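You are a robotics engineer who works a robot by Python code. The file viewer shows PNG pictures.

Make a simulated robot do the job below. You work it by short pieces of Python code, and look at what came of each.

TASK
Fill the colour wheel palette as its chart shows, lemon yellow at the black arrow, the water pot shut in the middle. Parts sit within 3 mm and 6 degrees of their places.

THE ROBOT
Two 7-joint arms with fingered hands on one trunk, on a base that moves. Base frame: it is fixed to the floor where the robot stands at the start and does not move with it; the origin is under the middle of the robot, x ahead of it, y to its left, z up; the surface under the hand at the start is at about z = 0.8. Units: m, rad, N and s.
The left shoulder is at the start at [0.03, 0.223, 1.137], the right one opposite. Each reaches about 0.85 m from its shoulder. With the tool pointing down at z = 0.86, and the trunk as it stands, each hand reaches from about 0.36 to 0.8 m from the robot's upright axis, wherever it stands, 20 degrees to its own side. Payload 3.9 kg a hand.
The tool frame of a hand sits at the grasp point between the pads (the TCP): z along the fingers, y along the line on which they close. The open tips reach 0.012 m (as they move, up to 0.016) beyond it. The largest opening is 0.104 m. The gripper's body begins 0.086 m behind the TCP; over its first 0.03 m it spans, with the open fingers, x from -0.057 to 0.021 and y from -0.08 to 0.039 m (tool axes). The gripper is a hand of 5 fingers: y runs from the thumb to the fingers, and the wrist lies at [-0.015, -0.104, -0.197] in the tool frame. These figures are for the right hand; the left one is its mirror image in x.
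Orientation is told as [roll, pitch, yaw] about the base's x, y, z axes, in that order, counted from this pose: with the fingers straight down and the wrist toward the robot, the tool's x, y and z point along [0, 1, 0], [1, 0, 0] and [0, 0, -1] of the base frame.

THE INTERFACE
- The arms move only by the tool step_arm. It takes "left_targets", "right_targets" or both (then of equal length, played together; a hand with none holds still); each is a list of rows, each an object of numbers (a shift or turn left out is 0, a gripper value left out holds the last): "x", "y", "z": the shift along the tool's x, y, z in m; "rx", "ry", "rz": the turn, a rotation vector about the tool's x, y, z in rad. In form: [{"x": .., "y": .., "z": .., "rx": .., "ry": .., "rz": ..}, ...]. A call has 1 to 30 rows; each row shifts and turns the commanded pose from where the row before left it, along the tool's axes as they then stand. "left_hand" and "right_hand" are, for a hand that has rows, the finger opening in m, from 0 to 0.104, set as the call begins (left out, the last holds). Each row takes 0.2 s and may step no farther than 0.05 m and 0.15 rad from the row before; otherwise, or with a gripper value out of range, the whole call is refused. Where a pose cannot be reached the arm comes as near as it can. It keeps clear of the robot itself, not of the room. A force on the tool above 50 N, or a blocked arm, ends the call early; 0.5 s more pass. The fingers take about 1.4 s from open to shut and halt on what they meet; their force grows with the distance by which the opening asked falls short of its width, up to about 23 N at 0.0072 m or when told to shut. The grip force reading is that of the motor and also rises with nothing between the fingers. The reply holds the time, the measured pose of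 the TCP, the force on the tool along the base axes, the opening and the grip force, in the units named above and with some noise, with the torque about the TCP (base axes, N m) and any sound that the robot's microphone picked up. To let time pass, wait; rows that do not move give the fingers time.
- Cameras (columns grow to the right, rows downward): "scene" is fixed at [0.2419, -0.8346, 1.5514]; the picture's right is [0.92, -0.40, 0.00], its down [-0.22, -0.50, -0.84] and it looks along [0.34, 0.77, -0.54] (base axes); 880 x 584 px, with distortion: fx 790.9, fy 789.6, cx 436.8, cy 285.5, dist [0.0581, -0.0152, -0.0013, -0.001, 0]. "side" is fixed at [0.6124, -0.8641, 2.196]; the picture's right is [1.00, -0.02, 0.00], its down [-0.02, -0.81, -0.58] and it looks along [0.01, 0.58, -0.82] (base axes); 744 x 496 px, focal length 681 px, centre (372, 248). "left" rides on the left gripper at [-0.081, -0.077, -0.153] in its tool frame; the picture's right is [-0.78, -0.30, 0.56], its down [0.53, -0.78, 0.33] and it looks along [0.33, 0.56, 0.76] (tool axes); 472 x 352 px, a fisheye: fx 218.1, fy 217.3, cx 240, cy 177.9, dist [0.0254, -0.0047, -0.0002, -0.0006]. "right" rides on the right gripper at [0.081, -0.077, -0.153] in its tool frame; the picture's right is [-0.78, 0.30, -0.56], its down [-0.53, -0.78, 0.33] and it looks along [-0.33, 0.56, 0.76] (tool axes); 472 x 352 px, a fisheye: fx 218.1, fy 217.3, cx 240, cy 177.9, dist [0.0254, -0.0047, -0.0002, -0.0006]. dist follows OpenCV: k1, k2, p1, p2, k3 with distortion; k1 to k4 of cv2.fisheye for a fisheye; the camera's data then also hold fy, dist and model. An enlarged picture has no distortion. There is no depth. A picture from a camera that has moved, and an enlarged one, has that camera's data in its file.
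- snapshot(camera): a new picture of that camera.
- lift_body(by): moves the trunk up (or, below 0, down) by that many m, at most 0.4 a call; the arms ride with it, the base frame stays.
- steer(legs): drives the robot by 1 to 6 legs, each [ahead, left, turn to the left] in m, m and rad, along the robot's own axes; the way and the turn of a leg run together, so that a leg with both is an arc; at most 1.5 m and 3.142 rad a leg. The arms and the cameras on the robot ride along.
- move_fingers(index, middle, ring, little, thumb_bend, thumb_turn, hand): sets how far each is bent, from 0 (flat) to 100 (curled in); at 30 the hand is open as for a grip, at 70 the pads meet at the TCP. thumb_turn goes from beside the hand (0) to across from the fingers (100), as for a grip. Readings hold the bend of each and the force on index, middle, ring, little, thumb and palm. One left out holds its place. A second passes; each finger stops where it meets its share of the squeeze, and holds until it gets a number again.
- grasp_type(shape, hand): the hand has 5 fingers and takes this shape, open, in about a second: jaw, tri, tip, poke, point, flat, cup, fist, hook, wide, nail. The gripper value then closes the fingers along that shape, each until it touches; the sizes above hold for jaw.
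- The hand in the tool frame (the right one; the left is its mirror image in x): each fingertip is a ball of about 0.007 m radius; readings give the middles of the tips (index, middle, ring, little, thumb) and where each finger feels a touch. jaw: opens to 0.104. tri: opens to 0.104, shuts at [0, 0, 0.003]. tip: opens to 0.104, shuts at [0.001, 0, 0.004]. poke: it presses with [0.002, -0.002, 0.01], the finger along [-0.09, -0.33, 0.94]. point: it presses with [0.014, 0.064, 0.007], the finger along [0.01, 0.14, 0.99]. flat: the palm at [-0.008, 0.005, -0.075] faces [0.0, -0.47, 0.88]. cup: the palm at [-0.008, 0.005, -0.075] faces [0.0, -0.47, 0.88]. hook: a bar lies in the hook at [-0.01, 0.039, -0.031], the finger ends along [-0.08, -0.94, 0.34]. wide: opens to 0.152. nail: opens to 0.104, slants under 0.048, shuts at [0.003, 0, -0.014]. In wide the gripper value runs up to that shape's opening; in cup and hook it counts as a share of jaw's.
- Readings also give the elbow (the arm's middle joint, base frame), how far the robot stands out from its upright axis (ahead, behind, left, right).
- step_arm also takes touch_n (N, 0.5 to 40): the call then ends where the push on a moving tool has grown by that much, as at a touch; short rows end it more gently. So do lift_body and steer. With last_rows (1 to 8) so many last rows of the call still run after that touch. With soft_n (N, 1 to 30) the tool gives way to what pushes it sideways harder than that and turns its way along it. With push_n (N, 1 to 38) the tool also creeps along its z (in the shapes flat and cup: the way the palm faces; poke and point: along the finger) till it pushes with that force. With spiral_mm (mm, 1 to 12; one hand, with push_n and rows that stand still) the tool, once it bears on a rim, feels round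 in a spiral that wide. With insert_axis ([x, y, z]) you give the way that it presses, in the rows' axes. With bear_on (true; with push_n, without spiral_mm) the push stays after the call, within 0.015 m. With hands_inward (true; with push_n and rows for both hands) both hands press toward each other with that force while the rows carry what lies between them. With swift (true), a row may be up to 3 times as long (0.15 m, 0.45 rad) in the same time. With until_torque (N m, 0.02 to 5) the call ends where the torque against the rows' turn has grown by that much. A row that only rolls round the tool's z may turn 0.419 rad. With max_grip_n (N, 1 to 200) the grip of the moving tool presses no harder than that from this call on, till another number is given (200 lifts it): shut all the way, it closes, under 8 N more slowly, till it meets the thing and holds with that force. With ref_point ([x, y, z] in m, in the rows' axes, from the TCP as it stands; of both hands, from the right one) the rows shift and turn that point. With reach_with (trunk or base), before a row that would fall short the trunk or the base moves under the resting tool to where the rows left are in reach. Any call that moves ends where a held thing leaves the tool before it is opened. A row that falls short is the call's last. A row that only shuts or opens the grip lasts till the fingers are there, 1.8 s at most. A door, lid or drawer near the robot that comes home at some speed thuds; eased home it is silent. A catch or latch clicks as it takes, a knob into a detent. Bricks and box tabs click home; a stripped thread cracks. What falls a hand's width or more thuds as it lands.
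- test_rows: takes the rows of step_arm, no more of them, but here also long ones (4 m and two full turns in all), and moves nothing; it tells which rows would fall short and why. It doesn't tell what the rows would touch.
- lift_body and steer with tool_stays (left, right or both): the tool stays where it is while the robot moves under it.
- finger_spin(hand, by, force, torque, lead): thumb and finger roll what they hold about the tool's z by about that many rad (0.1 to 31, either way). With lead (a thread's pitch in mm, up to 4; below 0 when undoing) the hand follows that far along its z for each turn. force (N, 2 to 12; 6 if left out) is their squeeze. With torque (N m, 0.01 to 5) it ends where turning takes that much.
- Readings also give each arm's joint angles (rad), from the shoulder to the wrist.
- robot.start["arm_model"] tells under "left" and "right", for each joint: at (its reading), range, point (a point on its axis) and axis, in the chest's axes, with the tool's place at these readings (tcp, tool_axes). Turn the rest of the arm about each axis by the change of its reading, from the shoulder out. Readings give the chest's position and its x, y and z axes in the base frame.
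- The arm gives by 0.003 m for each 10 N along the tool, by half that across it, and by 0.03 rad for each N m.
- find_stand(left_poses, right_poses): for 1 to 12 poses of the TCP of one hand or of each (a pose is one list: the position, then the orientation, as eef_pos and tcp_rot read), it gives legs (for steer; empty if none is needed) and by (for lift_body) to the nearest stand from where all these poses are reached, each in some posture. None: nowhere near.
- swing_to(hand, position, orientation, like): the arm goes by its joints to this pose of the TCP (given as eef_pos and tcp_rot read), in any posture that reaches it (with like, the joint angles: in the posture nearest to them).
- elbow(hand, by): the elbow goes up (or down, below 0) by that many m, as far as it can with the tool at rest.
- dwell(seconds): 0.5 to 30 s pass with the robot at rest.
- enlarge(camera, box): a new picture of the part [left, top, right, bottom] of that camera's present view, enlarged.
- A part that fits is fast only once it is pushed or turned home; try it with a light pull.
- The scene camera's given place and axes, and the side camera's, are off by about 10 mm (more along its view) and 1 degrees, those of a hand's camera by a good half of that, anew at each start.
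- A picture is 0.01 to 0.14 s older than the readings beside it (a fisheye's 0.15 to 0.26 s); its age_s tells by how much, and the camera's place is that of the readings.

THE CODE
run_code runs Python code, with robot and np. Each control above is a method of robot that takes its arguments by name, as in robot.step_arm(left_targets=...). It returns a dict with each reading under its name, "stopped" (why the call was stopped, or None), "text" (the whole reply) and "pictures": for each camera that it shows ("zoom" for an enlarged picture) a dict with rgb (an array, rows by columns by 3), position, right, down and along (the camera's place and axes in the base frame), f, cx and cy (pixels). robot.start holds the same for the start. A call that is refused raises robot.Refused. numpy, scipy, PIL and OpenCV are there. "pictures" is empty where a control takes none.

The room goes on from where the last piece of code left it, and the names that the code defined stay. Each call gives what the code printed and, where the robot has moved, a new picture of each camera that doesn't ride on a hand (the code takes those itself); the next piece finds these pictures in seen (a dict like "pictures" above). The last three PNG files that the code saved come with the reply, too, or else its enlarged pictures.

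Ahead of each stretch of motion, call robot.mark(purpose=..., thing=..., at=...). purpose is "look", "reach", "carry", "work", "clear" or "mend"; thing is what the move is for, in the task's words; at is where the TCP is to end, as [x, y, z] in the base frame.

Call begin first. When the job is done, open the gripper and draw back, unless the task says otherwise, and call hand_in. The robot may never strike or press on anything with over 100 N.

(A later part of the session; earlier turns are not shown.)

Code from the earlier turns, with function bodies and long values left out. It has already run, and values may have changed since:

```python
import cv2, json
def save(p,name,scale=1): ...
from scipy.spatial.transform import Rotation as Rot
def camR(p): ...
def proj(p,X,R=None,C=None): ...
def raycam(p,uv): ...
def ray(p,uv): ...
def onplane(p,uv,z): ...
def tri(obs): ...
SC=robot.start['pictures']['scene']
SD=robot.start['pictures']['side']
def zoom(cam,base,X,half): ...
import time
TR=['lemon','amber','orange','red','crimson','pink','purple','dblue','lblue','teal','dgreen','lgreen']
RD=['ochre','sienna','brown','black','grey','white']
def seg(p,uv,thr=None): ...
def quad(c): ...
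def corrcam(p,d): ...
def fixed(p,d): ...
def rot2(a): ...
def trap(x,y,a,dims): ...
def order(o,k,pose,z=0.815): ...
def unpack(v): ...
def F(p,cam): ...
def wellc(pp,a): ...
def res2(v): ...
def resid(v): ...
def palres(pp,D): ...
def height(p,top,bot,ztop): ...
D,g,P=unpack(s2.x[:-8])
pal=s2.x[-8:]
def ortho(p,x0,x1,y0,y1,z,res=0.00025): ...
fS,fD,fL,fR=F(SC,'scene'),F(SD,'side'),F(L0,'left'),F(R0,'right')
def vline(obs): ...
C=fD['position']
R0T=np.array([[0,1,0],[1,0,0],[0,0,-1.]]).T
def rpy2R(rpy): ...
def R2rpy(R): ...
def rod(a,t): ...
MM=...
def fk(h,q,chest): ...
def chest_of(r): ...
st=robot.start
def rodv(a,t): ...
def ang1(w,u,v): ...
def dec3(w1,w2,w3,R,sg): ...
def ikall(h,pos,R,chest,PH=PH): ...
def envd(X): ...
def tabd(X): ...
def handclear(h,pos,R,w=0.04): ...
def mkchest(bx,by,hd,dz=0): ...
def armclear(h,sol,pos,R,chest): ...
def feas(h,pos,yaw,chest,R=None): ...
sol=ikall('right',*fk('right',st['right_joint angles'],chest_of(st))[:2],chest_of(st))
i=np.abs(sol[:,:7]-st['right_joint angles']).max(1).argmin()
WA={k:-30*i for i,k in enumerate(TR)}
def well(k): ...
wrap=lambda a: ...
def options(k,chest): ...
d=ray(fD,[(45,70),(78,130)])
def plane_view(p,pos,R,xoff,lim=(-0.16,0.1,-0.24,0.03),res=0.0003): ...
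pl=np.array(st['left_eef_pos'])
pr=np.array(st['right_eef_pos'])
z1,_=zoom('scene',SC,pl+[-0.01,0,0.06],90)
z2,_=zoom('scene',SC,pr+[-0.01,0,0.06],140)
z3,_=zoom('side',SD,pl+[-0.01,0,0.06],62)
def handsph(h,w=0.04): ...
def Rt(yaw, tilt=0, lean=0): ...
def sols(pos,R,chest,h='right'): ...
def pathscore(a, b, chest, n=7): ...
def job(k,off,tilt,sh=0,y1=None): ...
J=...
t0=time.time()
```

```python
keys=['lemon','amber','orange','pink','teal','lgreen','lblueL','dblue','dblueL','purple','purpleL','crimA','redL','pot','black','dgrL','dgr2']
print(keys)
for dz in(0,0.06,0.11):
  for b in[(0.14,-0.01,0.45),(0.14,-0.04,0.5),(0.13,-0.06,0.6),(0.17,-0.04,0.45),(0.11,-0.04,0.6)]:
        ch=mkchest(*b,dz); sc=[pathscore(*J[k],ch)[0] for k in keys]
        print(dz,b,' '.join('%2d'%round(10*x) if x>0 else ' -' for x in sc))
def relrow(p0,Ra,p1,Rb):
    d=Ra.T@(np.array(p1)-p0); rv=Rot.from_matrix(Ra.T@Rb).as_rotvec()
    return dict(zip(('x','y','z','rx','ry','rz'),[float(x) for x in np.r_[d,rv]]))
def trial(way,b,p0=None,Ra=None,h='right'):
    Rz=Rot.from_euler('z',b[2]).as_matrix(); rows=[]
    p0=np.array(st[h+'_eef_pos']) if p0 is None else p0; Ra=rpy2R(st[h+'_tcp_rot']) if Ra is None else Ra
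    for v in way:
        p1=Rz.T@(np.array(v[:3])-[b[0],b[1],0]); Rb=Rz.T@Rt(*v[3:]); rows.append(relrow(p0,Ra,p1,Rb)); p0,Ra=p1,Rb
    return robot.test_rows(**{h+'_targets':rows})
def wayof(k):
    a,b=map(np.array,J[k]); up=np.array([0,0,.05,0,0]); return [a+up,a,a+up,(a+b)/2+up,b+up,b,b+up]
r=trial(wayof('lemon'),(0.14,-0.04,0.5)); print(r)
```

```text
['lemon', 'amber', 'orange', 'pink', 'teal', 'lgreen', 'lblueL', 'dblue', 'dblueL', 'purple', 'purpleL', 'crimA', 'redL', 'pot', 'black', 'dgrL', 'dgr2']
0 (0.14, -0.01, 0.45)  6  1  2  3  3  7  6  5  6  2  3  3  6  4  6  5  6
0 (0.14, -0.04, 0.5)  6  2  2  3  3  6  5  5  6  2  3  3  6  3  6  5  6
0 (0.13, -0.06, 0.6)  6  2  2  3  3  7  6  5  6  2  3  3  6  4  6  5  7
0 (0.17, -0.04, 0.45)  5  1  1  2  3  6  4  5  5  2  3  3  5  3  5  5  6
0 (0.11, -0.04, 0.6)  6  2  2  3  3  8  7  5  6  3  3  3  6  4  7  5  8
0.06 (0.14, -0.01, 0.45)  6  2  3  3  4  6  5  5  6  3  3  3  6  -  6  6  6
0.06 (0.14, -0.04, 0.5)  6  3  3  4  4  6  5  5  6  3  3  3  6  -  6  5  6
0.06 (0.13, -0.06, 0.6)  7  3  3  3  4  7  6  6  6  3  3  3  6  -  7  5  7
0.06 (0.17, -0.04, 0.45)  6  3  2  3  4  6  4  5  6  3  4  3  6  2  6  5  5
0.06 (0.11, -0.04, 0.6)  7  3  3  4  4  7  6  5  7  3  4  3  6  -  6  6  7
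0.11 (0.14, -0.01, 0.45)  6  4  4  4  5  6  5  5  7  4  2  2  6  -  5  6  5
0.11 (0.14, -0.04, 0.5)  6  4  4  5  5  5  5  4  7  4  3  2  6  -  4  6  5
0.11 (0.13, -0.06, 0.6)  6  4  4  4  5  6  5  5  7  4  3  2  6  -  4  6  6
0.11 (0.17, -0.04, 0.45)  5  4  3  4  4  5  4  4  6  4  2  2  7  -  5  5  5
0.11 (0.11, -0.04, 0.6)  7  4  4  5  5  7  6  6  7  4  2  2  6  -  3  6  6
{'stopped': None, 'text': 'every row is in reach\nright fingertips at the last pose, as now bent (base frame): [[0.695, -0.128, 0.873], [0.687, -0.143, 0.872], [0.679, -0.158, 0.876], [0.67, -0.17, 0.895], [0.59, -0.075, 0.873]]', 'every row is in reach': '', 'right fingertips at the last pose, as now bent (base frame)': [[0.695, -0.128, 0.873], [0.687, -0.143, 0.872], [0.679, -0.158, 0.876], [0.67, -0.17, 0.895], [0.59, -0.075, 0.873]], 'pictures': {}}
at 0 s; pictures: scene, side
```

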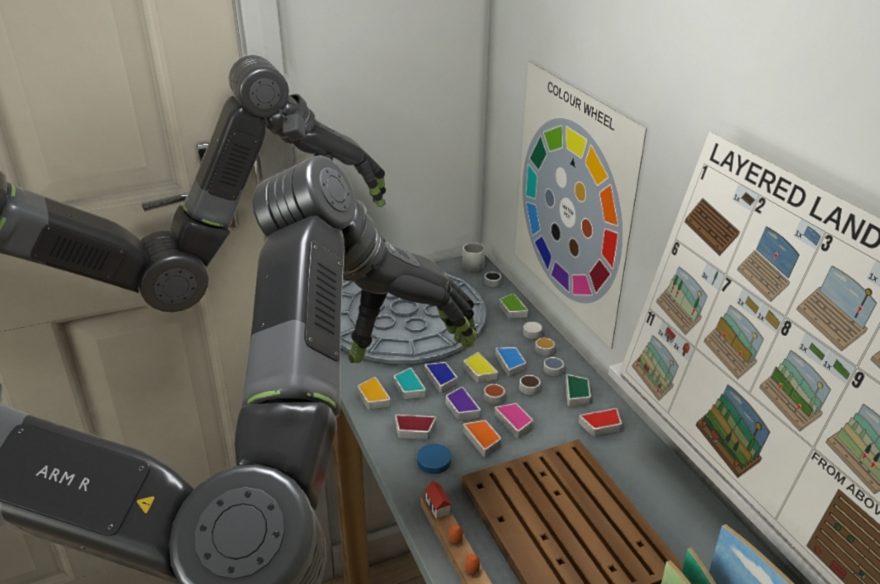

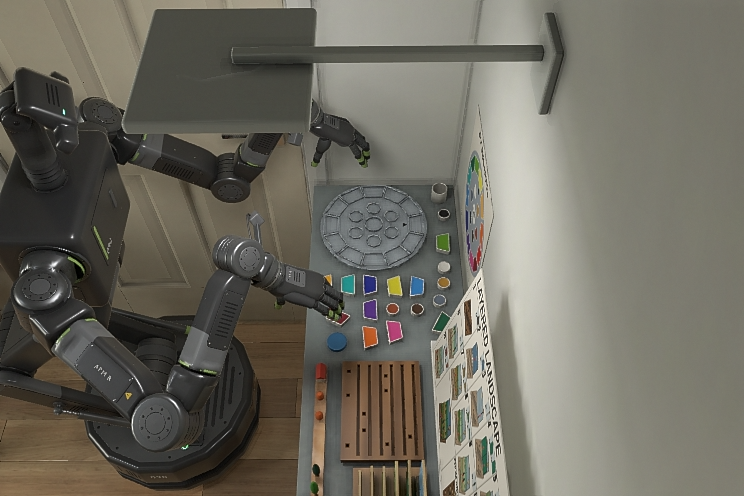

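```python
def sub(way,maxang=60):
    out=[np.array(way[0],float)]
    for v in way[1:]:
        v=np.array(v,float); n=max(1,int(np.ceil(abs(v[3]-out[-1][3])/maxang))); a=out[-1]
        out+= [a+(v-a)*t for t in np.arange(1,n+1)/n]
    return out
for b in[(0.13,-0.05,0.58),(0.14,-0.03,0.48)]:
  print(b)
  for k in keys+['orangeL','crimB','crimL']:
    w=sub([(0.66,0.0,0.92,35,0)]+wayof(k)); r=trial(w,b); print('  ',k,len(w),r['text'].split('right fingertips')[0].replace('\n',' | ')[:420])
```

```text
(0.13, -0.05, 0.58)
   lemon 8 every row is in reach | 
   amber 8 every row is in reach | 
   orange 8 right hand would fall short: row 6, 7, 8 (row 6: joint 7 at its end (1 is at the shoulder); short by 0.101 m and 0.855 rad; another posture of the arm reaches the last pose; with reach_with the robot looks for a place from which the rows are in reach) | 
   pink 8 every row is in reach | 
   teal 8 right hand would fall short: row 6, 7, 8 (row 6: joint 7 at its end (1 is at the shoulder); short by 0.028 m and 0.14 rad; another posture of the arm reaches the last pose; with reach_with the robot looks for a place from which the rows are in reach) | 
   lgreen 8 every row is in reach | 
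   lblueL 8 right hand would fall short: row 2, 3, 4, 5 (row 2: joint 7 at its end (1 is at the shoulder); short by 0.04 m and 0.332 rad; another posture of the arm reaches the last pose; with reach_with the robot looks for a place from which the rows are in reach) | 
   dblue 10 right hand would fall short: row 2, 3, 4, 5, 6, 7, 8, 9, 10 (row 2: joint 7 at its end (1 is at the shoulder); short by 0.005 m and 0.209 rad; another posture of the arm reaches the last pose; with reach_with the robot looks for a place from which the rows are in reach) | 
   dblueL 8 right hand would fall short: row 2, 3, 4, 5 (row 2: joint 7 at its end (1 is at the shoulder); short by 0.02 m and 0.297 rad; another posture of the arm reaches the last pose; with reach_with the robot looks for a place from which the rows are in reach) | 
   purple 10 right hand would fall short: row 7, 8, 9, 10 (row 7: joint 7 at its end (1 is at the shoulder); short by 0.067 m and 0.785 rad; another posture of the arm reaches the last pose; with reach_with the robot looks for a place from which the rows are in reach) | 
   purpleL 12 every row is in reach | 
   crimA 12 every row is in reach | 
   redL 10 right hand would fall short: row 6, 7, 8, 9, 10 (row 6: joint 3, 7 at its end (1 is at the shoulder); short by 0.017 m and 0.209 rad; another posture of the arm reaches the last pose; with reach_with the robot looks for a place from which the rows are in reach) | 
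   pot 8 every row is in reach | 
   black 8 right hand would fall short: row 2, 3, 4 (row 2: joint 3, 7 at its end (1 is at the shoulder); short by 0.04 m and 0.157 rad; another posture of the arm reaches the last pose; with reach_with the robot looks for a place from which the rows are in reach) | 
   dgrL 8 every row is in reach | 
   dgr2 8 right hand would fall short: row 2, 3, 4, 5 (row 2: joint 7 at its end (1 is at the shoulder); short by 0.033 m and 0.401 rad; another posture of the arm reaches the last pose; with reach_with the robot looks for a place from which the rows are in reach) | 
   orangeL 10 every row is in reach | 
   crimB 10 every row is in reach | 
   crimL 11 right hand would fall short: row 8, 9, 10, 11 (row 8: joint 7 at its end (1 is at the shoulder); short by 0.018 m and 0.314 rad; another posture of the arm reaches the last pose; with reach_with the robot looks for a place from which the rows are in reach) | 
(0.14, -0.03, 0.48)
   lemon 8 every row is in reach | 
   amber 8 every row is in reach | 
   orange 8 right hand would fall short: row 6, 7, 8 (row 6: joint 7 at its end (1 is at the shoulder); short by 0.104 m and 0.89 rad; another posture of the arm reaches the last pose; with reach_with the robot looks for a place from which the rows are in reach) | 
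   pink 8 every row is in reach | 
   teal 8 right hand would fall short: row 6, 7, 8 (row 6: joint 7 at its end (1 is at the shoulder); short by 0.031 m and 0.157 rad; another posture of the arm reaches the last pose; with reach_with the robot looks for a place from which the rows are in reach) | 
   lgreen 8 every row is in reach | 
   lblueL 8 right hand would fall short: row 2, 3, 4, 5 (row 2: joint 7 at its end (1 is at the shoulder); short by 0.041 m and 0.349 rad; another posture of the arm reaches the last pose; with reach_with the robot looks for a place from which the rows are in reach) | 
   dblue 10 right hand would fall short: row 2, 3, 4, 5, 6, 7, 8, 9, 10 (row 2: joint 7 at its end (1 is at the shoulder); short by 0.006 m and 0.227 rad; another posture of the arm reaches the last pose; with reach_with the robot looks for a place from which the rows are in reach) | 
   dblueL 8 right hand would fall short: row 2, 3, 4, 5 (row 2: joint 7 at its end (1 is at the shoulder); short by 0.022 m and 0.332 rad; another posture of the arm reaches the last pose; with reach_with the robot looks for a place from which the rows are in reach) | 
   purple 10 right hand would fall short: row 6, 7, 8, 9, 10 (row 6: joint 7 at its end (1 is at the shoulder); short by 0.01 m and 0.105 rad; another posture of the arm reaches the last pose; with reach_with the robot looks for a place from which the rows are in reach) | 
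   purpleL 12 every row is in reach | 
   crimA 12 every row is in reach | 
   redL 10 right hand would fall short: row 6, 7, 8, 9, 10 (row 6: joint 3, 7 at its end (1 is at the shoulder); short by 0.016 m and 0.209 rad; another posture of the arm reaches the last pose; with reach_with the robot looks for a place from which the rows are in reach) | 
   pot 8 every row is in reach | 
   black 8 right hand would fall short: row 2, 3, 4 (row 2: joint 7 at its end (1 is at the shoulder); short by 0.046 m and 0.192 rad; another posture of the arm reaches the last pose; with reach_with the robot looks for a place from which the rows are in reach) | 
   dgrL 8 right hand would fall short: row 2 (row 2: joint 3, 7 at its end (1 is at the shoulder); short by 0.008 m and 0.017 rad; another posture of the arm reaches the last pose; with reach_with the robot looks for a place from which the rows are in reach) | 
   dgr2 8 right hand would fall short: row 2, 3, 4, 5 (row 2: joint 7 at its end (1 is at the shoulder); short by 0.033 m and 0.419 rad; another posture of the arm reaches the last pose; with reach_with the robot looks for a place from which the rows are in reach) | 
   orangeL 10 every row is in reach | 
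   crimB 10 every row is in reach | 
   crimL 11 right hand would fall short: row 8, 9, 10, 11 (row 8: joint 3, 7 at its end (1 is at the shoulder); short by 0.018 m and 0.314 rad; another posture of the arm reaches the last pose; with reach_with the robot looks for a place from which the rows are in reach) |
at 0 s; pictures: scene, side
```

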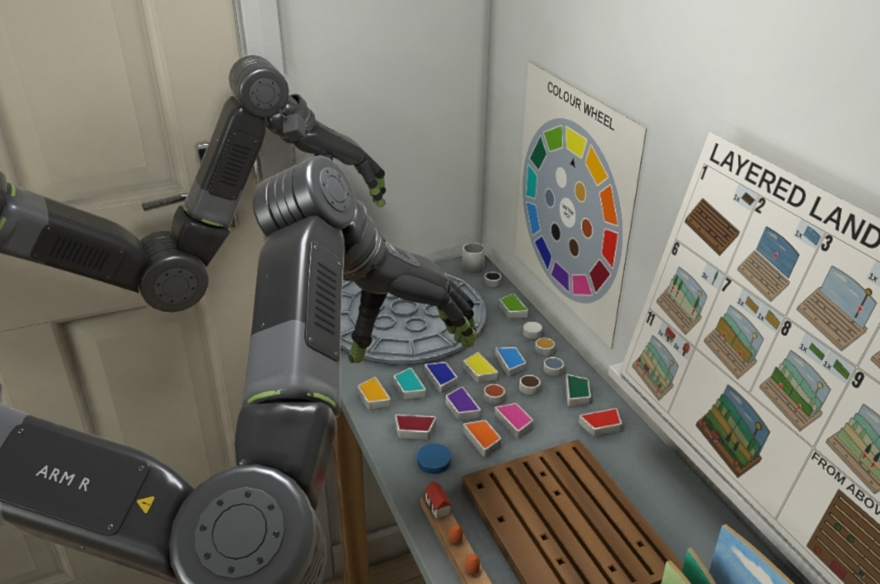

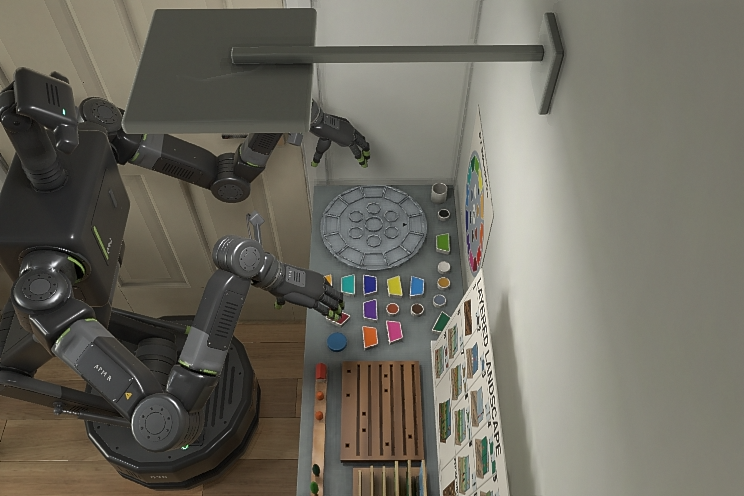

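```python
def pathscore2(a,b,chest,br,n=9):
    prev=None; hist=[]
    for t in np.linspace(0,1,n):
        v=np.array(a)*(1-t)+np.array(b)*t; v[2]+=0.04*(0<t<1); S=sols(v[:3],Rt(v[3],v[4]),chest)
        if S is None: return 0,None
        S=S[(S[:,5]*br>0)&(S[:,1]<1.75)]
        if not len(S): return 0,None
        m=S[:,8].copy(); bk=None
        if prev is not None:
            dq=np.abs(S[:,None,:7]-prev[0][None,:,:7]).max(2); M=np.where(dq<0.9,prev[1][None,:],0); bk=(M-0.01*dq).argmax(1); m=np.minimum(m,M.max(1))
        prev=(S,m); hist.append((S,bk))
        if m.max()<=0: return 0,None
    i=prev[1].argmax(); sc=prev[1][i]; path=[]
    for S,bk in hist[::-1]:
        path.append(S[i]); i=bk[i] if bk is not None else None
    return sc,np.array(path[::-1])
ch=mkchest(0.13,-0.05,0.58)
for k in J:
    for br in(1,-1):
        sc,p_=pathscore2(*J[k],ch,br)
        if sc>0: print(k,br,round(sc,2),'sw',np.degrees(p_[[0,4,-1],7]).round(),'q0',p_[0,:7].round(1),'q1',p_[-1,:7].round(1),'clr',p_[:,12].min().round(3))
        else: print(k,br,'-')
```

```text
lemon 1 0.44 sw [110.  85.  90.] q0 [ 1.7  0.9 -2.1  2.  -2.4  1.2 -1.3] q1 [ 1.4  0.3 -1.6  1.2 -2.4  1.4 -1.6] clr 0.106
lemon -1 0.55 sw [95. 95. 80.] q0 [ 1.4  1.  -1.7  2.   0.7 -1.4  1.7] q1 [ 1.3  0.3 -1.4  1.2  0.6 -1.4  1.5] clr 0.096
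amber 1 0.16 sw [95. 90. 65.] q0 [ 1.4  0.7 -1.9  2.4 -2.5  1.8 -0.9] q1 [ 1.2  0.3 -1.2  1.2 -2.7  1.8 -1.3] clr 0.102
amber -1 0.16 sw [95. 90. 65.] q0 [ 1.4  0.7 -1.9  2.4  0.6 -1.8  2.2] q1 [ 1.2  0.3 -1.2  1.2  0.5 -1.8  1.8] clr 0.102
orange 1 -
orange -1 0.18 sw [80. 75. 15.] q0 [ 0.2  1.2 -0.5  2.3  0.4 -1.4  1.4] q1 [ 0.9  0.3 -0.1  1.2  1.  -1.8 -1.3] clr 0.013
orangeL 1 0.29 sw [115. 105.  70.] q0 [ 1.8  0.9 -2.2  1.9 -1.7  1.7 -0. ] q1 [ 1.   0.7 -1.1  1.8 -2.5  1.3 -2.1] clr 0.07
orangeL -1 -
pink 1 0.27 sw [105.  85.  85.] q0 [ 1.7  1.3 -2.1  2.1 -2.5  1.1 -1.5] q1 [ 1.3  0.6 -1.6  2.1 -2.6  1.5 -1.6] clr 0.058
pink -1 0.27 sw [90. 70. 60.] q0 [ 0.8  1.3 -1.1  2.1  0.6 -1.3  1.5] q1 [ 0.9  0.5 -1.1  2.1  0.4 -1.7  1.2] clr 0.015
teal 1 -
teal -1 0.28 sw [90. 50. 10.] q0 [ 1.3  0.8 -1.7  2.2  0.6 -1.7  2. ] q1 [ 0.9 -0.1 -0.3  1.   0.5 -1.4 -0.6] clr 0.012
lgreen 1 0.69 sw [105. 105. 100.] q0 [ 1.6  0.4 -1.9  1.1 -2.2  1.1 -1.6] q1 [ 1.5  0.3 -1.8  1.1 -2.2  1.  -2. ] clr 0.134
lgreen -1 0.73 sw [100.  95.  90.] q0 [ 1.5  0.4 -1.8  1.1  0.9 -1.2  1.5] q1 [ 1.4  0.3 -1.6  1.1  0.9 -1.   1.1] clr 0.134
lblueL 1 -
lblueL -1 0.6 sw [85. 95. 85.] q0 [ 1.2  1.  -1.3  1.5  1.7 -0.9 -0.6] q1 [ 1.4  0.2 -1.6  1.4  0.7 -1.3  1.4] clr 0.044
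dblueL 1 -
dblueL -1 0.56 sw [80. 60. 45.] q0 [ 0.9  1.1 -1.   1.9  1.5 -0.9 -0.4] q1 [ 0.8  0.3 -0.9  1.7  0.5 -1.4  0.5] clr 0.017
dblue 1 0.53 sw [110.  90.  60.] q0 [ 1.6  0.7 -2.   1.3 -0.9  1.5  1. ] q1 [ 1.2  0.2 -1.1  1.  -1.5  1.5  1.8] clr 0.112
dblue -1 0.5 sw [110.  90.  60.] q0 [ 1.6  0.7 -2.   1.3  2.3 -1.5 -2.1] q1 [ 1.2  0.2 -1.1  1.   1.6 -1.5 -1.3] clr 0.112
purple 1 -
purple -1 0.21 sw [80. 85. 60.] q0 [ 0.8  1.1 -1.1  2.2  0.5 -1.6  1.6] q1 [ 1.2  0.2 -1.1  1.1  1.6 -1.8 -1.7] clr 0.011
purpleL 1 0.31 sw [120. 100. 105.] q0 [ 1.8  0.6 -2.3  1.7 -1.5  1.6  0. ] q1 [ 1.6  0.6 -1.9  1.8 -2.   0.6 -2.7] clr 0.112
purpleL -1 -
crimA 1 0.28 sw [115. 120.  55.] q0 [ 1.8  0.7 -2.2  1.9 -1.3  1.6  0.5] q1 [ 0.7  0.7 -0.8  2.1 -2.5  1.3 -2.7] clr 0.01
crimA -1 -
crimB 1 -
crimB -1 -
crimL 1 -
crimL -1 -
redL 1 0.1 sw [-135. -140. -135.] q0 [ 1.9 -0.2  2.4  1.7  2.1  0.2  1.7] q1 [ 1.8 -0.3  2.4  1.2  1.2  1.6 -0.2] clr 0.078
redL -1 0.56 sw [100.  90. 100.] q0 [ 1.5  1.2 -1.8  1.7  0.7 -1.4  1.4] q1 [ 1.5  0.6 -1.8  1.2  2.3 -1.4 -2.2] clr 0.022
pot 1 -
pot -1 0.43 sw [85. 30. 45.] q0 [ 1.4  0.  -1.5  0.5  0.9 -0.8  0.1] q1 [ 0.9  0.3 -0.9  1.7  0.2 -1.5  0.2] clr 0.012
black 1 -
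black -1 0.64 sw [ 90.  95. 100.] q0 [ 1.4  0.4 -1.6  0.9  1.3 -0.5 -0.6] q1 [ 1.5  0.3 -1.9  1.7  0.6 -1.4  1. ] clr 0.114
dgrL 1 0.06 sw [120.  75.  65.] q0 [ 2.   1.1 -2.5  1.6 -1.9  0.3 -2.9] q1 [ 0.8  0.8 -0.9  2.  -2.8  1.9 -1.9] clr 0.011
dgrL -1 0.46 sw [ 95. 100. 110.] q0 [ 1.2  1.3 -1.5  1.6  1.2 -0.6 -0. ] q1 [ 1.7  0.8 -2.1  2.   0.8 -1.5  1.8] clr 0.049
dgr2 1 -
dgr2 -1 0.7 sw [90. 85. 90.] q0 [ 1.1  1.2 -1.3  1.7  1.7 -0.8 -0.7] q1 [ 1.4  0.3 -1.6  1.1  1.2 -0.8  0.5] clr 0.064
at 0 s; pictures: none, as the robot has not moved
```

```python
B=(0.13,-0.05,0.58); ch0=chest_of(st); ch1=mkchest(*B)
def bodysph(h,q,chest,w=0.104):
    p_,R_,Ps,As=fk(h,q,chest); L=handsph(h,w); X=[L[:,:3]@R_.T+p_]; r=[L[:,3]]
    if w>0.09:
        s_=1 if h=='right' else -1; X.append(np.array([[s_*-0.011,0.062,-0.01],[s_*-0.04,0.058,-0.02]])@R_.T+p_); r.append([.013,.015])
    for A,Bq in((Ps[1],Ps[3]),(Ps[3],Ps[5])):
        t=np.linspace(0,1,8)[:,None]; X.append(A+(Bq-A)*t); r.append([.055]+[.045]*6+[.055])
    return np.vstack(X),np.concatenate(r),p_,R_,Ps
qL0=np.array(st['left_joint angles'])
for qe in([-0.45,0.0,0.3,1.35,0,-0.6,0],[-0.6,0.0,0.3,1.6,0,-0.9,0],[-0.6,0.0,-0.3,1.6,0,-0.9,0],[-0.55,0.05,-0.35,1.55,0,-1.1,0]):
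    qe=np.array(qe); print(qe)
    pe=fk('left',qe,ch0)[0]
    for t in np.linspace(0,1,9):
        X,r,p_,R_,Ps=bodysph('left',qL0+(qe-qL0)*t,ch0); u=(pe-pl)/np.linalg.norm(pe-pl)
        print('  ',p_.round(3),'elb',Ps[3].round(2),'env %.3f tab %.3f dev %.2f'%((envd(X)-r).min(),(tabd(X)-r).min(),np.linalg.norm(np.cross(p_-pl,u))))
    X,r,p_,R_,Ps=bodysph('left',qe,ch1); print('  after drive',p_,'env %.3f tab %.3f'%((envd(X)-r).min(),(tabd(X)-r).min()))
```

```text
[-0.45  0.    0.3   1.35  0.   -0.6   0.  ]
   [0.558 0.223 0.999] elb [0.29 0.24 0.94] env 0.005 tab 0.156 dev 0.00
   [0.564 0.232 0.909] elb [0.25 0.23 0.9 ] env -0.002 tab 0.063 dev 0.06
   [0.551 0.242 0.816] elb [0.21 0.23 0.86] env -0.007 tab -0.015 dev 0.11
   [0.519 0.255 0.723] elb [0.16 0.23 0.84] env 0.014 tab -0.024 dev 0.14
   [0.467 0.269 0.634] elb [0.11 0.23 0.82] env 0.005 tab -0.024 dev 0.15
   [0.397 0.284 0.554] elb [0.05 0.23 0.81] env -0.007 tab 0.051 dev 0.15
   [0.309 0.301 0.488] elb [-0.01  0.23  0.81] env -0.023 tab 0.146 dev 0.12
   [0.208 0.319 0.438] elb [-0.06  0.23  0.82] env -0.040 tab 0.237 dev 0.07
   [0.096 0.337 0.408] elb [-0.12  0.23  0.84] env -0.056 tab 0.339 dev 0.00
  after drive [0.0262 0.2845 0.4084] env -0.019 tab 0.376
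[-0.6  0.   0.3  1.6  0.  -0.9  0. ]
   [0.558 0.223 0.999] elb [0.29 0.24 0.94] env 0.005 tab 0.156 dev 0.00
   [0.551 0.231 0.905] elb [0.25 0.23 0.89] env -0.002 tab 0.058 dev 0.06
   [0.526 0.242 0.812] elb [0.2  0.23 0.86] env -0.015 tab -0.015 dev 0.11
   [0.482 0.254 0.721] elb [0.14 0.23 0.83] env 0.015 tab -0.024 dev 0.14
   [0.419 0.267 0.639] elb [0.08 0.23 0.81] env 0.006 tab -0.008 dev 0.15
   [0.34  0.283 0.568] elb [0.02 0.23 0.81] env -0.004 tab 0.085 dev 0.14
   [0.247 0.3   0.513] elb [-0.04  0.23  0.82] env -0.020 tab 0.175 dev 0.12
   [0.143 0.318 0.475] elb [-0.1   0.23  0.84] env -0.038 tab 0.261 dev 0.07
   [0.032 0.337 0.459] elb [-0.16  0.23  0.87] env -0.055 tab 0.355 dev 0.00
  after drive [-0.0286  0.2496  0.4586] env 0.018 tab 0.392
[-0.6  0.  -0.3  1.6  0.  -0.9  0. ]
   [0.558 0.223 0.999] elb [0.29 0.24 0.94] env 0.005 tab 0.156 dev 0.00
   [0.551 0.212 0.904] elb [0.25 0.23 0.89] env 0.013 tab 0.056 dev 0.06
   [0.524 0.198 0.809] elb [0.2  0.23 0.86] env 0.025 tab -0.015 dev 0.11
   [0.478 0.183 0.719] elb [0.14 0.23 0.83] env 0.060 tab -0.024 dev 0.14
   [0.415 0.166 0.637] elb [0.08 0.23 0.81] env 0.071 tab -0.006 dev 0.15
   [0.334 0.146 0.567] elb [0.02 0.22 0.81] env 0.075 tab 0.087 dev 0.15
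   [0.24  0.125 0.513] elb [-0.04  0.22  0.82] env 0.076 tab 0.175 dev 0.12
   [0.136 0.103 0.478] elb [-0.1   0.22  0.84] env 0.076 tab 0.261 dev 0.07
   [0.025 0.079 0.464] elb [-0.16  0.22  0.87] env 0.076 tab 0.355 dev 0.00
  after drive [0.1074 0.0293 0.4641] env 0.146 tab 0.304
[-0.55  0.05 -0.35  1.55  0.   -1.1   0.  ]
   [0.558 0.223 0.999] elb [0.29 0.24 0.94] env 0.005 tab 0.156 dev 0.00
   [0.547 0.214 0.903] elb [0.25 0.23 0.9 ] env 0.012 tab 0.054 dev 0.06
   [0.517 0.202 0.807] elb [0.2  0.23 0.86] env 0.027 tab -0.015 dev 0.11
   [0.467 0.19  0.716] elb [0.15 0.23 0.83] env 0.060 tab -0.024 dev 0.14
   [0.399 0.176 0.634] elb [0.09 0.23 0.81] env 0.063 tab 0.004 dev 0.16
   [0.315 0.16  0.563] elb [0.03 0.23 0.81] env 0.065 tab 0.091 dev 0.15
   [0.215 0.143 0.509] elb [-0.03  0.23  0.81] env 0.067 tab 0.167 dev 0.12
   [0.105 0.124 0.474] elb [-0.09  0.23  0.83] env 0.069 tab 0.254 dev 0.07
   [-0.013  0.105  0.461] elb [-0.15  0.23  0.86] env 0.070 tab 0.349 dev 0.00
  after drive [0.0615 0.0301 0.4615] env 0.146 tab 0.302
at 0 s; pictures: none, as the robot has not moved
```

```python
def torso(X,r,chest):
    Y=(X-chest[0])@chest[1]; return (np.linalg.norm(np.maximum(np.maximum(np.array([-0.15,-0.15,-0.7])-Y,Y-np.array([0.12,0.15,0.1])),0),axis=1)-r)
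rng=np.random.default_rng(0); best=[]
for it in range(2500):
    qe=np.array([rng.uniform(-1.0,-0.4),rng.uniform(-0.05,0.2),rng.uniform(-0.5,0),rng.uniform(1.8,2.4),rng.uniform(-0.3,0.3),rng.uniform(-1.8,-0.8),0])
    X,r,pe,R_,Ps=bodysph('left',qe,ch1); fe=(envd(X)-r).min(); ft=(tabd(X)-r).min(); n=len(X)-16
    to=min(torso(X[:n],r[:n],ch1).min(),torso(X[-8:],r[-8:],ch1).min())
    if fe<0.045 or to<0.015: continue
    e=[];tb=[]
    for t in np.linspace(0.08,1,12):
        X,r,p_,R_,Ps_=bodysph('left',qL0+(qe-qL0)*t,ch0); e.append((envd(X)-r).min()); tb.append((tabd(X)-r).min())
    if min(e)>0.006 and min(tb)>0.025: best.append((min(to,0.04)+min(min(tb),0.05)+min(e)*2+min(fe,0.06),qe,fe,to,min(e),min(tb),pe))
best.sort(key=lambda x:-x[0])
for b in best[:6]: print(b[1].round(2),np.round(b[2:6],3),b[6].round(3),fk('left',b[1],ch0)[0].round(3))
# right arm
def toR(v,b=B):
    Rz=Rot.from_euler('z',b[2]).as_matrix(); return Rz.T@(np.array(v[:3])-[b[0],b[1],0]),Rz.T@Rt(*v[3:])
ph,Rh=toR((0.689,-0.008,0.93,4.8,0)); S=ikall('right',ph,Rh,ch0); S=S[(S[:,5]<0)&(S[:,1]<1.7)]; print(S[:,:9].round(2))
qR0=np.array(st['right_joint angles']); qe=S[np.abs(S[:,7]-np.radians(80)).argmin(),:7]
for t in np.linspace(0,1,9):
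    X,r,p_,R_,Ps=bodysph('right',qR0+(qe-qR0)*t,ch0); u=(ph-pr)/np.linalg.norm(ph-pr)
    print('  ',p_.round(3),'elb',Ps[3].round(2),'env %.3f tab %.3f dev %.2f'%((envd(X)-r).min(),(tabd(X)-r).min(),np.linalg.norm(np.cross(p_-pr,u))))
```

```text
[[ 0.71 -0.34  0.29  2.05 -0.64 -1.84 -0.12 -0.44  0.07]
 [ 0.69 -0.27  0.23  2.05 -0.58 -1.88 -0.05 -0.35  0.12]
 [ 0.67 -0.2   0.18  2.05 -0.52 -1.92  0.02 -0.26  0.08]
 [ 0.66 -0.12  0.13  2.05 -0.45 -1.96  0.09 -0.17  0.05]
 [ 0.65 -0.05  0.07  2.05 -0.38 -1.99  0.17 -0.09  0.02]
 [ 0.77  0.58 -0.42  2.05  0.34 -2.01  0.93  0.7   0.  ]
 [ 0.8   0.64 -0.49  2.05  0.41 -1.98  1.01  0.79  0.03]
 [ 0.85  0.7  -0.57  2.05  0.48 -1.94  1.08  0.87  0.06]
 [ 0.91  0.76 -0.66  2.05  0.54 -1.91  1.15  0.96  0.1 ]
 [ 0.97  0.82 -0.75  2.05  0.61 -1.87  1.22  1.05  0.14]
 [ 1.05  0.87 -0.86  2.05  0.66 -1.82  1.29  1.13  0.19]
 [ 1.14  0.91 -0.98  2.05  0.72 -1.77  1.35  1.22  0.24]
 [ 1.24  0.94 -1.11  2.05  0.77 -1.72  1.41  1.31  0.29]
 [ 1.36  0.97 -1.26  2.05  0.82 -1.66  1.46  1.4   0.34]
 [ 1.48  0.99 -1.41  2.05  0.86 -1.61  1.51  1.48  0.4 ]
 [ 1.62  0.99 -1.57  2.05  0.9  -1.55  1.56  1.57  0.46]
 [ 1.75  0.99 -1.73  2.05  0.94 -1.48  1.61  1.66  0.47]
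 [ 1.87  0.97 -1.88  2.05  0.98 -1.42  1.65  1.75  0.47]
 [ 1.99  0.94 -2.03  2.05  1.01 -1.36  1.69  1.83  0.47]
 [ 2.09  0.91 -2.16  2.05  1.04 -1.29  1.74  1.92  0.4 ]
 [ 2.18  0.86 -2.28  2.05  1.07 -1.22  1.78  2.01  0.28]
 [ 2.26  0.82 -2.39  2.05  1.1  -1.16  1.81  2.09  0.18]
 [ 2.32  0.76 -2.49  2.05  1.12 -1.09  1.85  2.18  0.08]]
   [ 0.498 -0.181  1.031] elb [ 0.27 -0.44  1.09] env 0.194 tab 0.159 dev 0.00
   [ 0.462 -0.065  1.05 ] elb [ 0.27 -0.44  1.09] env 0.252 tab 0.176 dev 0.08
   [0.43  0.004 1.128] elb [ 0.26 -0.45  1.09] env 0.276 tab 0.204 dev 0.11
   [0.447 0.009 1.218] elb [ 0.26 -0.46  1.09] env 0.274 tab 0.205 dev 0.07
   [ 0.512 -0.039  1.26 ] elb [ 0.25 -0.46  1.09] env 0.276 tab 0.203 dev 0.05
   [ 0.583 -0.11   1.224] elb [ 0.24 -0.47  1.09] env 0.219 tab 0.200 dev 0.11
   [ 0.612 -0.176  1.127] elb [ 0.24 -0.47  1.09] env 0.179 tab 0.198 dev 0.13
   [ 0.579 -0.229  1.014] elb [ 0.23 -0.48  1.09] env 0.129 tab 0.115 dev 0.09
   [ 0.491 -0.271  0.93 ] elb [ 0.22 -0.48  1.09] env 0.195 tab 0.051 dev 0.00
at 0 s; pictures: none, as the robot has not moved
```

```python
LOG=[]; cur=st
def upd(r):
    global cur
    cur=r; LOG.append({k:v for k,v in r.items() if k!='pictures'}); return r
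def pose(h='right',r=None):
    r=r or cur; return np.array(r[h+'_eef_pos'],float),rpy2R(r[h+'_tcp_rot'])
def show(h='right',r=None):
    r=r or cur
    print('t',r['time_s'],'stop',r['stopped'],'pos',r[h+'_eef_pos'],'rpy',np.degrees(r[h+'_tcp_rot']).round(1),'F',r[h+'_ft_force'],'w',r[h+'_grip_width'],'ff',r[h+'_finger forces'],'q',np.round(r[h+'_joint angles'],2),'elb',r[h+'_elbow'])
from scipy.spatial.transform import Slerp
def densify(way,ds=0.045,da=0.14,round_=0.0):
    # way: list of (pos,R); even rows along a polyline with rounded corners
    Pn=[];Rn=[]
    for (p0,Ra),(p1,Rb) in zip(way[:-1],way[1:]):
        rv=Rot.from_matrix(Ra.T@Rb).as_rotvec(); n=max(2,int(np.ceil(max(np.linalg.norm(p1-p0)/0.001,np.linalg.norm(rv)/0.004))))
        for t in np.arange(n)/n: Pn.append(p0+(p1-p0)*t); Rn.append(Ra@Rot.from_rotvec(rv*t).as_matrix())
    Pn.append(way[-1][0]); Rn.append(way[-1][1]); Pn=np.array(Pn)
    if round_>0:
        k=int(round_/0.001); k=min(k,len(Pn)-1); ext=np.vstack([2*Pn[0]-Pn[k:0:-1],Pn,2*Pn[-1]-Pn[-2:-k-2:-1]]); w=np.hanning(2*k+1); w/=w.sum()
        Pn=np.stack([np.convolve(ext[:,i],w,'valid') for i in range(3)],1)
    Rr=Rot.from_matrix(np.array(Rn)); dang=(Rr[:-1].inv()*Rr[1:]).magnitude(); dp=np.linalg.norm(np.diff(Pn,axis=0),axis=1)
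    c=np.r_[0,np.cumsum(np.maximum(dp/ds,dang/da))]; n=max(1,int(np.ceil(c[-1]-1e-6)))
    idx=[min(np.searchsorted(c,c[-1]*i/n-1e-9),len(c)-1) for i in range(1,n+1)]; idx[-1]=len(c)-1
    return [(Pn[i],Rn[i]) for i in idx]
def mkrows(p0,Ra,seq):
    rows=[]
    for p1,Rb in seq: rows.append(relrow(p0,Ra,p1,Rb)); p0,Ra=p1,Rb
    return rows
robot.mark(purpose='reach',thing='lemon yellow pan',at=[0.689,-0.008,0.812])
r=upd(robot.steer(legs=[[0,-0.075,0]])); print(r['text'])
p0,Ra=pose('left'); by0=r['robot x, y, heading'][1]
Rl=rpy2R([0,0.25,-0.15])
way=[(p0,Ra),(np.array([0.44,by0+0.19,0.92]),rpy2R([0,0.1,-0.05])),(np.array([0.36,by0+0.17,0.84]),rpy2R([0,0.15,-0.1])),(np.array([0.25,by0+0.14,0.6]),Rl)]
seq=densify(way,round_=0.04); rowsL=mkrows(p0,Ra,seq); print(len(rowsL)); print(robot.test_rows(left_targets=rowsL)['text'])
```

```text
time_s: 1.6
left_eef_pos: [0.5605, 0.1485, 0.9977]
left_tcp_rot: [0.002, 0.002, 0.001]
left_ft_force: [-0.1, -1.3, -0.4]
left_torque: [-0.01, 0.0, -0.01]
left_grip_width: 0.1035
left_gripper_force: 0.1
left_shape: jaw
left_bend: [30.0, 30.0, 30.0, 30.0, 30.0, 97.0]
left_finger forces: [0.0, 0.0, 0.0, 0.0, 0.0, 0.0]
left_fingertips: [[-0.0062, 0.0582, 0.0038], [0.0105, 0.0594, 0.0034], [0.0285, 0.0596, -0.0004], [0.0426, 0.0569, -0.0188], [0.0006, -0.0594, 0.0022]]
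left_joint angles: [0.937, 0.038, 0.016, 1.773, 0.037, -1.997, -0.009]
left_elbow: [0.294, 0.1607, 0.9406]
right_eef_pos: [0.5014, -0.2557, 1.0288]
right_tcp_rot: [0.005, 0.0, 0.003]
right_ft_force: [-0.4, -0.6, 0.4]
right_torque: [0.02, 0.0, 0.0]
right_grip_width: 0.1038
right_gripper_force: 0.1
right_shape: jaw
right_bend: [30.0, 30.0, 30.0, 30.0, 30.0, 97.0]
right_finger forces: [0.0, 0.1, 0.0, 0.0, 0.0, 0.0]
right_fingertips: [[0.0057, 0.0586, 0.0031], [-0.0102, 0.0586, 0.0046], [-0.0284, 0.059, 0.0005], [-0.0434, 0.0567, -0.0191], [-0.0001, -0.0591, 0.0018]]
right_joint angles: [1.408, 0.763, -0.969, 1.991, -2.147, 1.73, -2.15]
right_elbow: [0.2763, -0.5111, 1.0893]
trunk travel left (down, up): [-0.254, 0.137]
robot x, y, heading: [0.0016, -0.0731, -0.002]
stands out: [0.637, 0.391, 0.285, 0.516]
chest position: [-0.0076, -0.0759, 1.1392]
chest axes: [[0.9975, 0.0018, -0.0709], [-0.0017, 1.0, 0.0018], [0.0709, -0.0017, 0.9975]]
12
every row is in reach
left fingertips at the last pose, as now bent (base frame): [[0.304, 0.054, 0.583], [0.307, 0.071, 0.582], [0.311, 0.087, 0.586], [0.315, 0.102, 0.605], [0.193, 0.077, 0.613]]
at 2 s; pictures: scene, side
```

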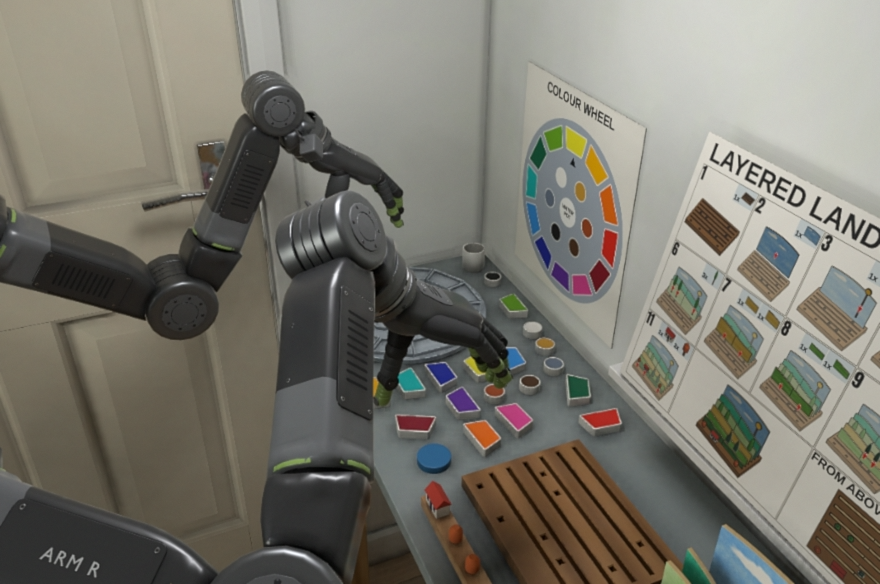

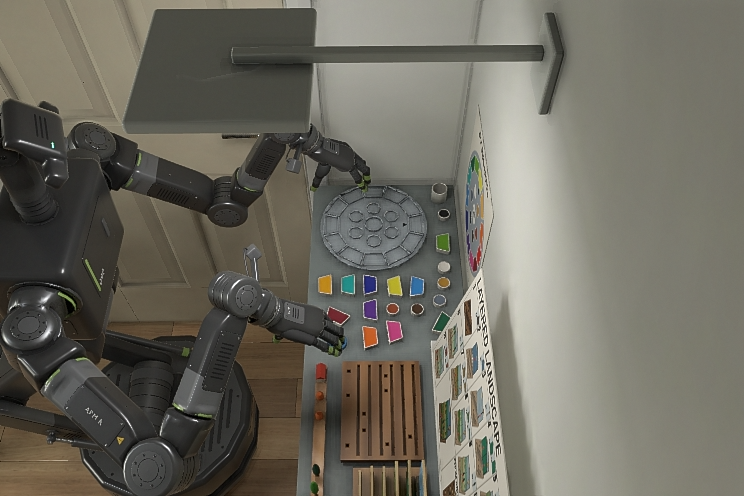

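```python
robot.mark(purpose='clear',thing='idle left hand, away from the palette',at=[0.25,float(by0+0.14),0.6])
r=upd(robot.step_arm(left_targets=rowsL[:5],left_hand=0.03)); show('left')
if r['left_elbow'][1]<0.2 and not r['stopped']:
    r=upd(robot.step_arm(left_targets=rowsL[5:])); show('left'); print(r['stands out'],r['chest position'])
    robot.mark(purpose='reach',thing='lemon yellow pan',at=[0.689,-0.008,0.812])
    r=upd(robot.grasp_type(shape='tip',hand='right')); print(r['text'])
```

```text
t 3.0 stop stopped in row 5 (left hand): the arm was blocked (forearm on something outside); the commanded pose is now the measured one pos [0.4461, 0.1152, 0.9251] rpy [-0.2  4.9 -3.2] F [-0.7, 0.1, -0.8] w 0.0321 ff [0.0, 0.1, 0.0, 0.0, 0.0, 0.0] q [ 0.71  0.48 -0.38  2.17  0.56 -1.98  0.59] elb [0.2172, 0.2922, 0.9128]
at 3 s; pictures: scene, side
```

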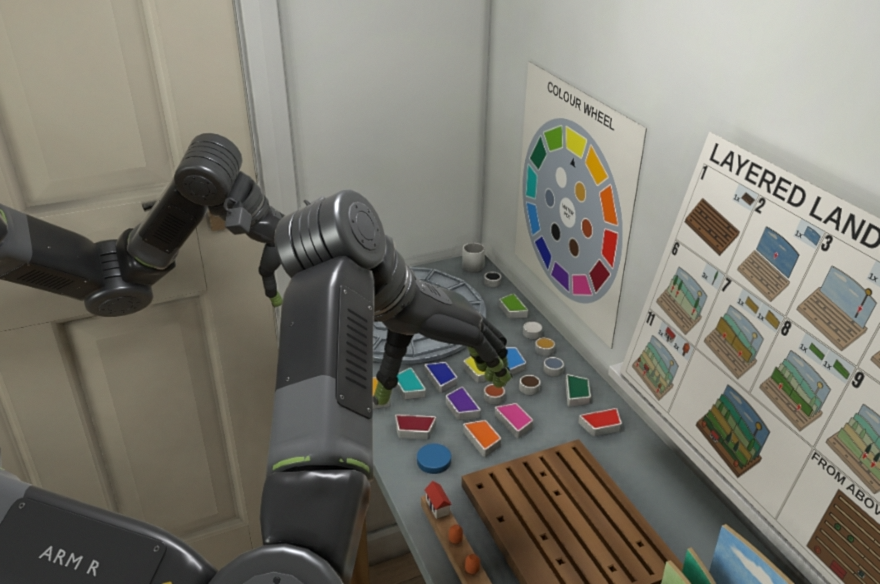

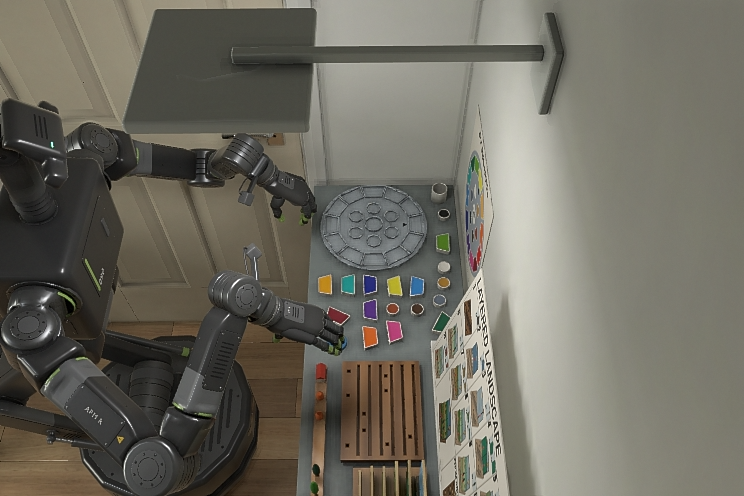

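```python
print(cur['text'])
r=robot.enlarge(camera='side',box=[130,100,330,240]); save(r['pictures']['zoom'],'a.png',1.5)
r=robot.enlarge(camera='scene',box=[40,100,320,330]); save(r['pictures']['zoom'],'b.png',1.2)
qL0=np.array(cur['left_joint angles']); chN=chest_of(cur); B=(0.13,-0.06,0.6); ch1=mkchest(*B); pl=pose('left')[0]
rng=np.random.default_rng(0); best=[]
for it in range(3000):
    qe=np.array([rng.uniform(-0.9,-0.2),rng.uniform(0.0,0.2),rng.uniform(-0.5,0),rng.uniform(1.6,2.3),rng.uniform(0,0.5),rng.uniform(-1.8,-0.8),rng.uniform(0,0.6)])
    X,r,pe,R_,Ps=bodysph('left',qe,ch1,0.032); fe=(envd(X)-r).min(); n=len(X)-16
    to=min(torso(X[:n],r[:n],ch1).min(),torso(X[-8:],r[-8:],ch1).min())
    if fe<0.04 or to<0.02: continue
    e=[];tb=[];tt=[]
    for t in np.linspace(0.1,1,10):
        X,r,p_,R_,Ps_=bodysph('left',qL0+(qe-qL0)*t,chN,0.032); e.append((envd(X)-r).min()); tb.append((tabd(X)-r).min()); tt.append(torso(X[:n],r[:n],chN).min())
    if min(tb)>0.015 and min(tt)>0.02: best.append((min(to,0.05)+min(min(tb),0.05)+e[2]+min(fe,0.06),qe,fe,to,e[0],e[2],min(tb),pe))
best.sort(key=lambda x:-x[0])
for b in best[:8]: print(b[1].round(2),np.round(b[2:7],3),b[7].round(3),fk('left',b[1],chN)[0].round(3))
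X,r,*_=bodysph('left',qL0,chN,0.032); print((envd(X)-r).round(3))
```

```text
time_s: 3.0
left_eef_pos: [0.4461, 0.1152, 0.9251]
left_tcp_rot: [-0.003, 0.086, -0.055]
left_ft_force: [-0.7, 0.1, -0.8]
left_torque: [0.01, 0.0, 0.03]
left_grip_width: 0.0321
left_gripper_force: 3.3
left_shape: jaw
left_bend: [58.0, 58.0, 59.0, 58.0, 57.0, 100.0]
left_finger forces: [0.0, 0.1, 0.0, 0.0, 0.0, 0.0]
left_fingertips: [[-0.0065, 0.0217, 0.0039], [0.011, 0.023, 0.0035], [0.0273, 0.0226, 0.0002], [0.0428, 0.0256, -0.0117], [0.0005, -0.0253, 0.0034]]
left_joint angles: [0.71, 0.483, -0.38, 2.171, 0.559, -1.984, 0.593]
left_elbow: [0.2172, 0.2922, 0.9128]
right_eef_pos: [0.5015, -0.2534, 1.0298]
right_tcp_rot: [0.003, 0.0, 0.004]
right_ft_force: [0.8, 0.1, 0.1]
right_torque: [0.01, 0.0, -0.02]
right_grip_width: 0.1038
right_gripper_force: 0.1
right_shape: jaw
right_bend: [30.0, 30.0, 30.0, 30.0, 30.0, 97.0]
right_finger forces: [0.1, 0.0, 0.0, 0.0, 0.1, 0.1]
right_fingertips: [[0.0057, 0.0586, 0.0031], [-0.0102, 0.0586, 0.0046], [-0.0284, 0.059, 0.0005], [-0.0434, 0.0567, -0.0191], [-0.0001, -0.0591, 0.0018]]
right_joint angles: [1.41, 0.761, -0.969, 1.988, -2.147, 1.73, -2.152]
right_elbow: [0.2749, -0.512, 1.092]
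left joints allow a turn about the tool's z of: [3.84, -2.269]
the left forearm leant on something, up to 30 N
trunk travel left (down, up): [-0.254, 0.138]
robot x, y, heading: [0.0016, -0.073, -0.002]
stands out: [0.576, 0.392, 0.44, 0.515]
chest position: [-0.01, -0.0763, 1.1384]
chest axes: [[0.9975, 0.0024, -0.0702], [-0.0023, 1.0, 0.0013], [0.0702, -0.0012, 0.9975]]
stops so far: 1
stopped in row 5 (left hand): the arm was blocked (forearm on something outside); the commanded pose is now the measured one
[-0.41  0.09 -0.06  2.25  0.43 -1.67  0.17] [0.059 0.036 0.012 0.036 0.042] [0.201 0.137 0.677] [0.168 0.048 0.676]
[-0.45  0.07 -0.02  2.26  0.14 -1.74  0.13] [0.057 0.04  0.012 0.038 0.037] [0.142 0.184 0.656] [0.147 0.12  0.656]
[-0.54  0.08 -0.04  2.25  0.27 -1.54  0.15] [0.073 0.038 0.012 0.037 0.036] [0.162 0.153 0.647] [0.145 0.084 0.646]
[-0.55  0.16 -0.04  2.23  0.48 -1.16  0.56] [0.066 0.051 0.01  0.03  0.03 ] [0.242 0.165 0.67 ] [0.218 0.048 0.67 ]
[-0.49  0.17 -0.09  2.22  0.45 -1.37  0.04] [0.066 0.046 0.01  0.029 0.035] [0.209 0.152 0.653] [0.184 0.056 0.653]
[-0.32  0.17 -0.18  2.28  0.5  -1.8   0.3 ] [0.067 0.035 0.01  0.03  0.046] [0.204 0.115 0.701] [0.159 0.029 0.701]
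[-0.31  0.11 -0.17  2.28  0.49 -1.8   0.6 ] [0.067 0.028 0.011 0.034 0.046] [0.232 0.108 0.714] [0.178 0.007 0.714]
[-0.51  0.14 -0.01  2.16  0.45 -1.47  0.31] [0.052 0.051 0.011 0.032 0.033] [0.176 0.151 0.634] [0.156 0.074 0.634]
[0.197 0.197 0.194 0.183 0.163 0.173 0.145 0.156 0.127 0.137 0.182 0.171 0.155 0.149 0.117 0.116 0.125 0.237 0.125 0.151 0.139 0.118 0.096 0.075 0.053 0.032
 0.    0.    0.032 0.012 0.016 0.039 0.07  0.104 0.13 ]
at 3 s; pictures: a.png, b.png
```

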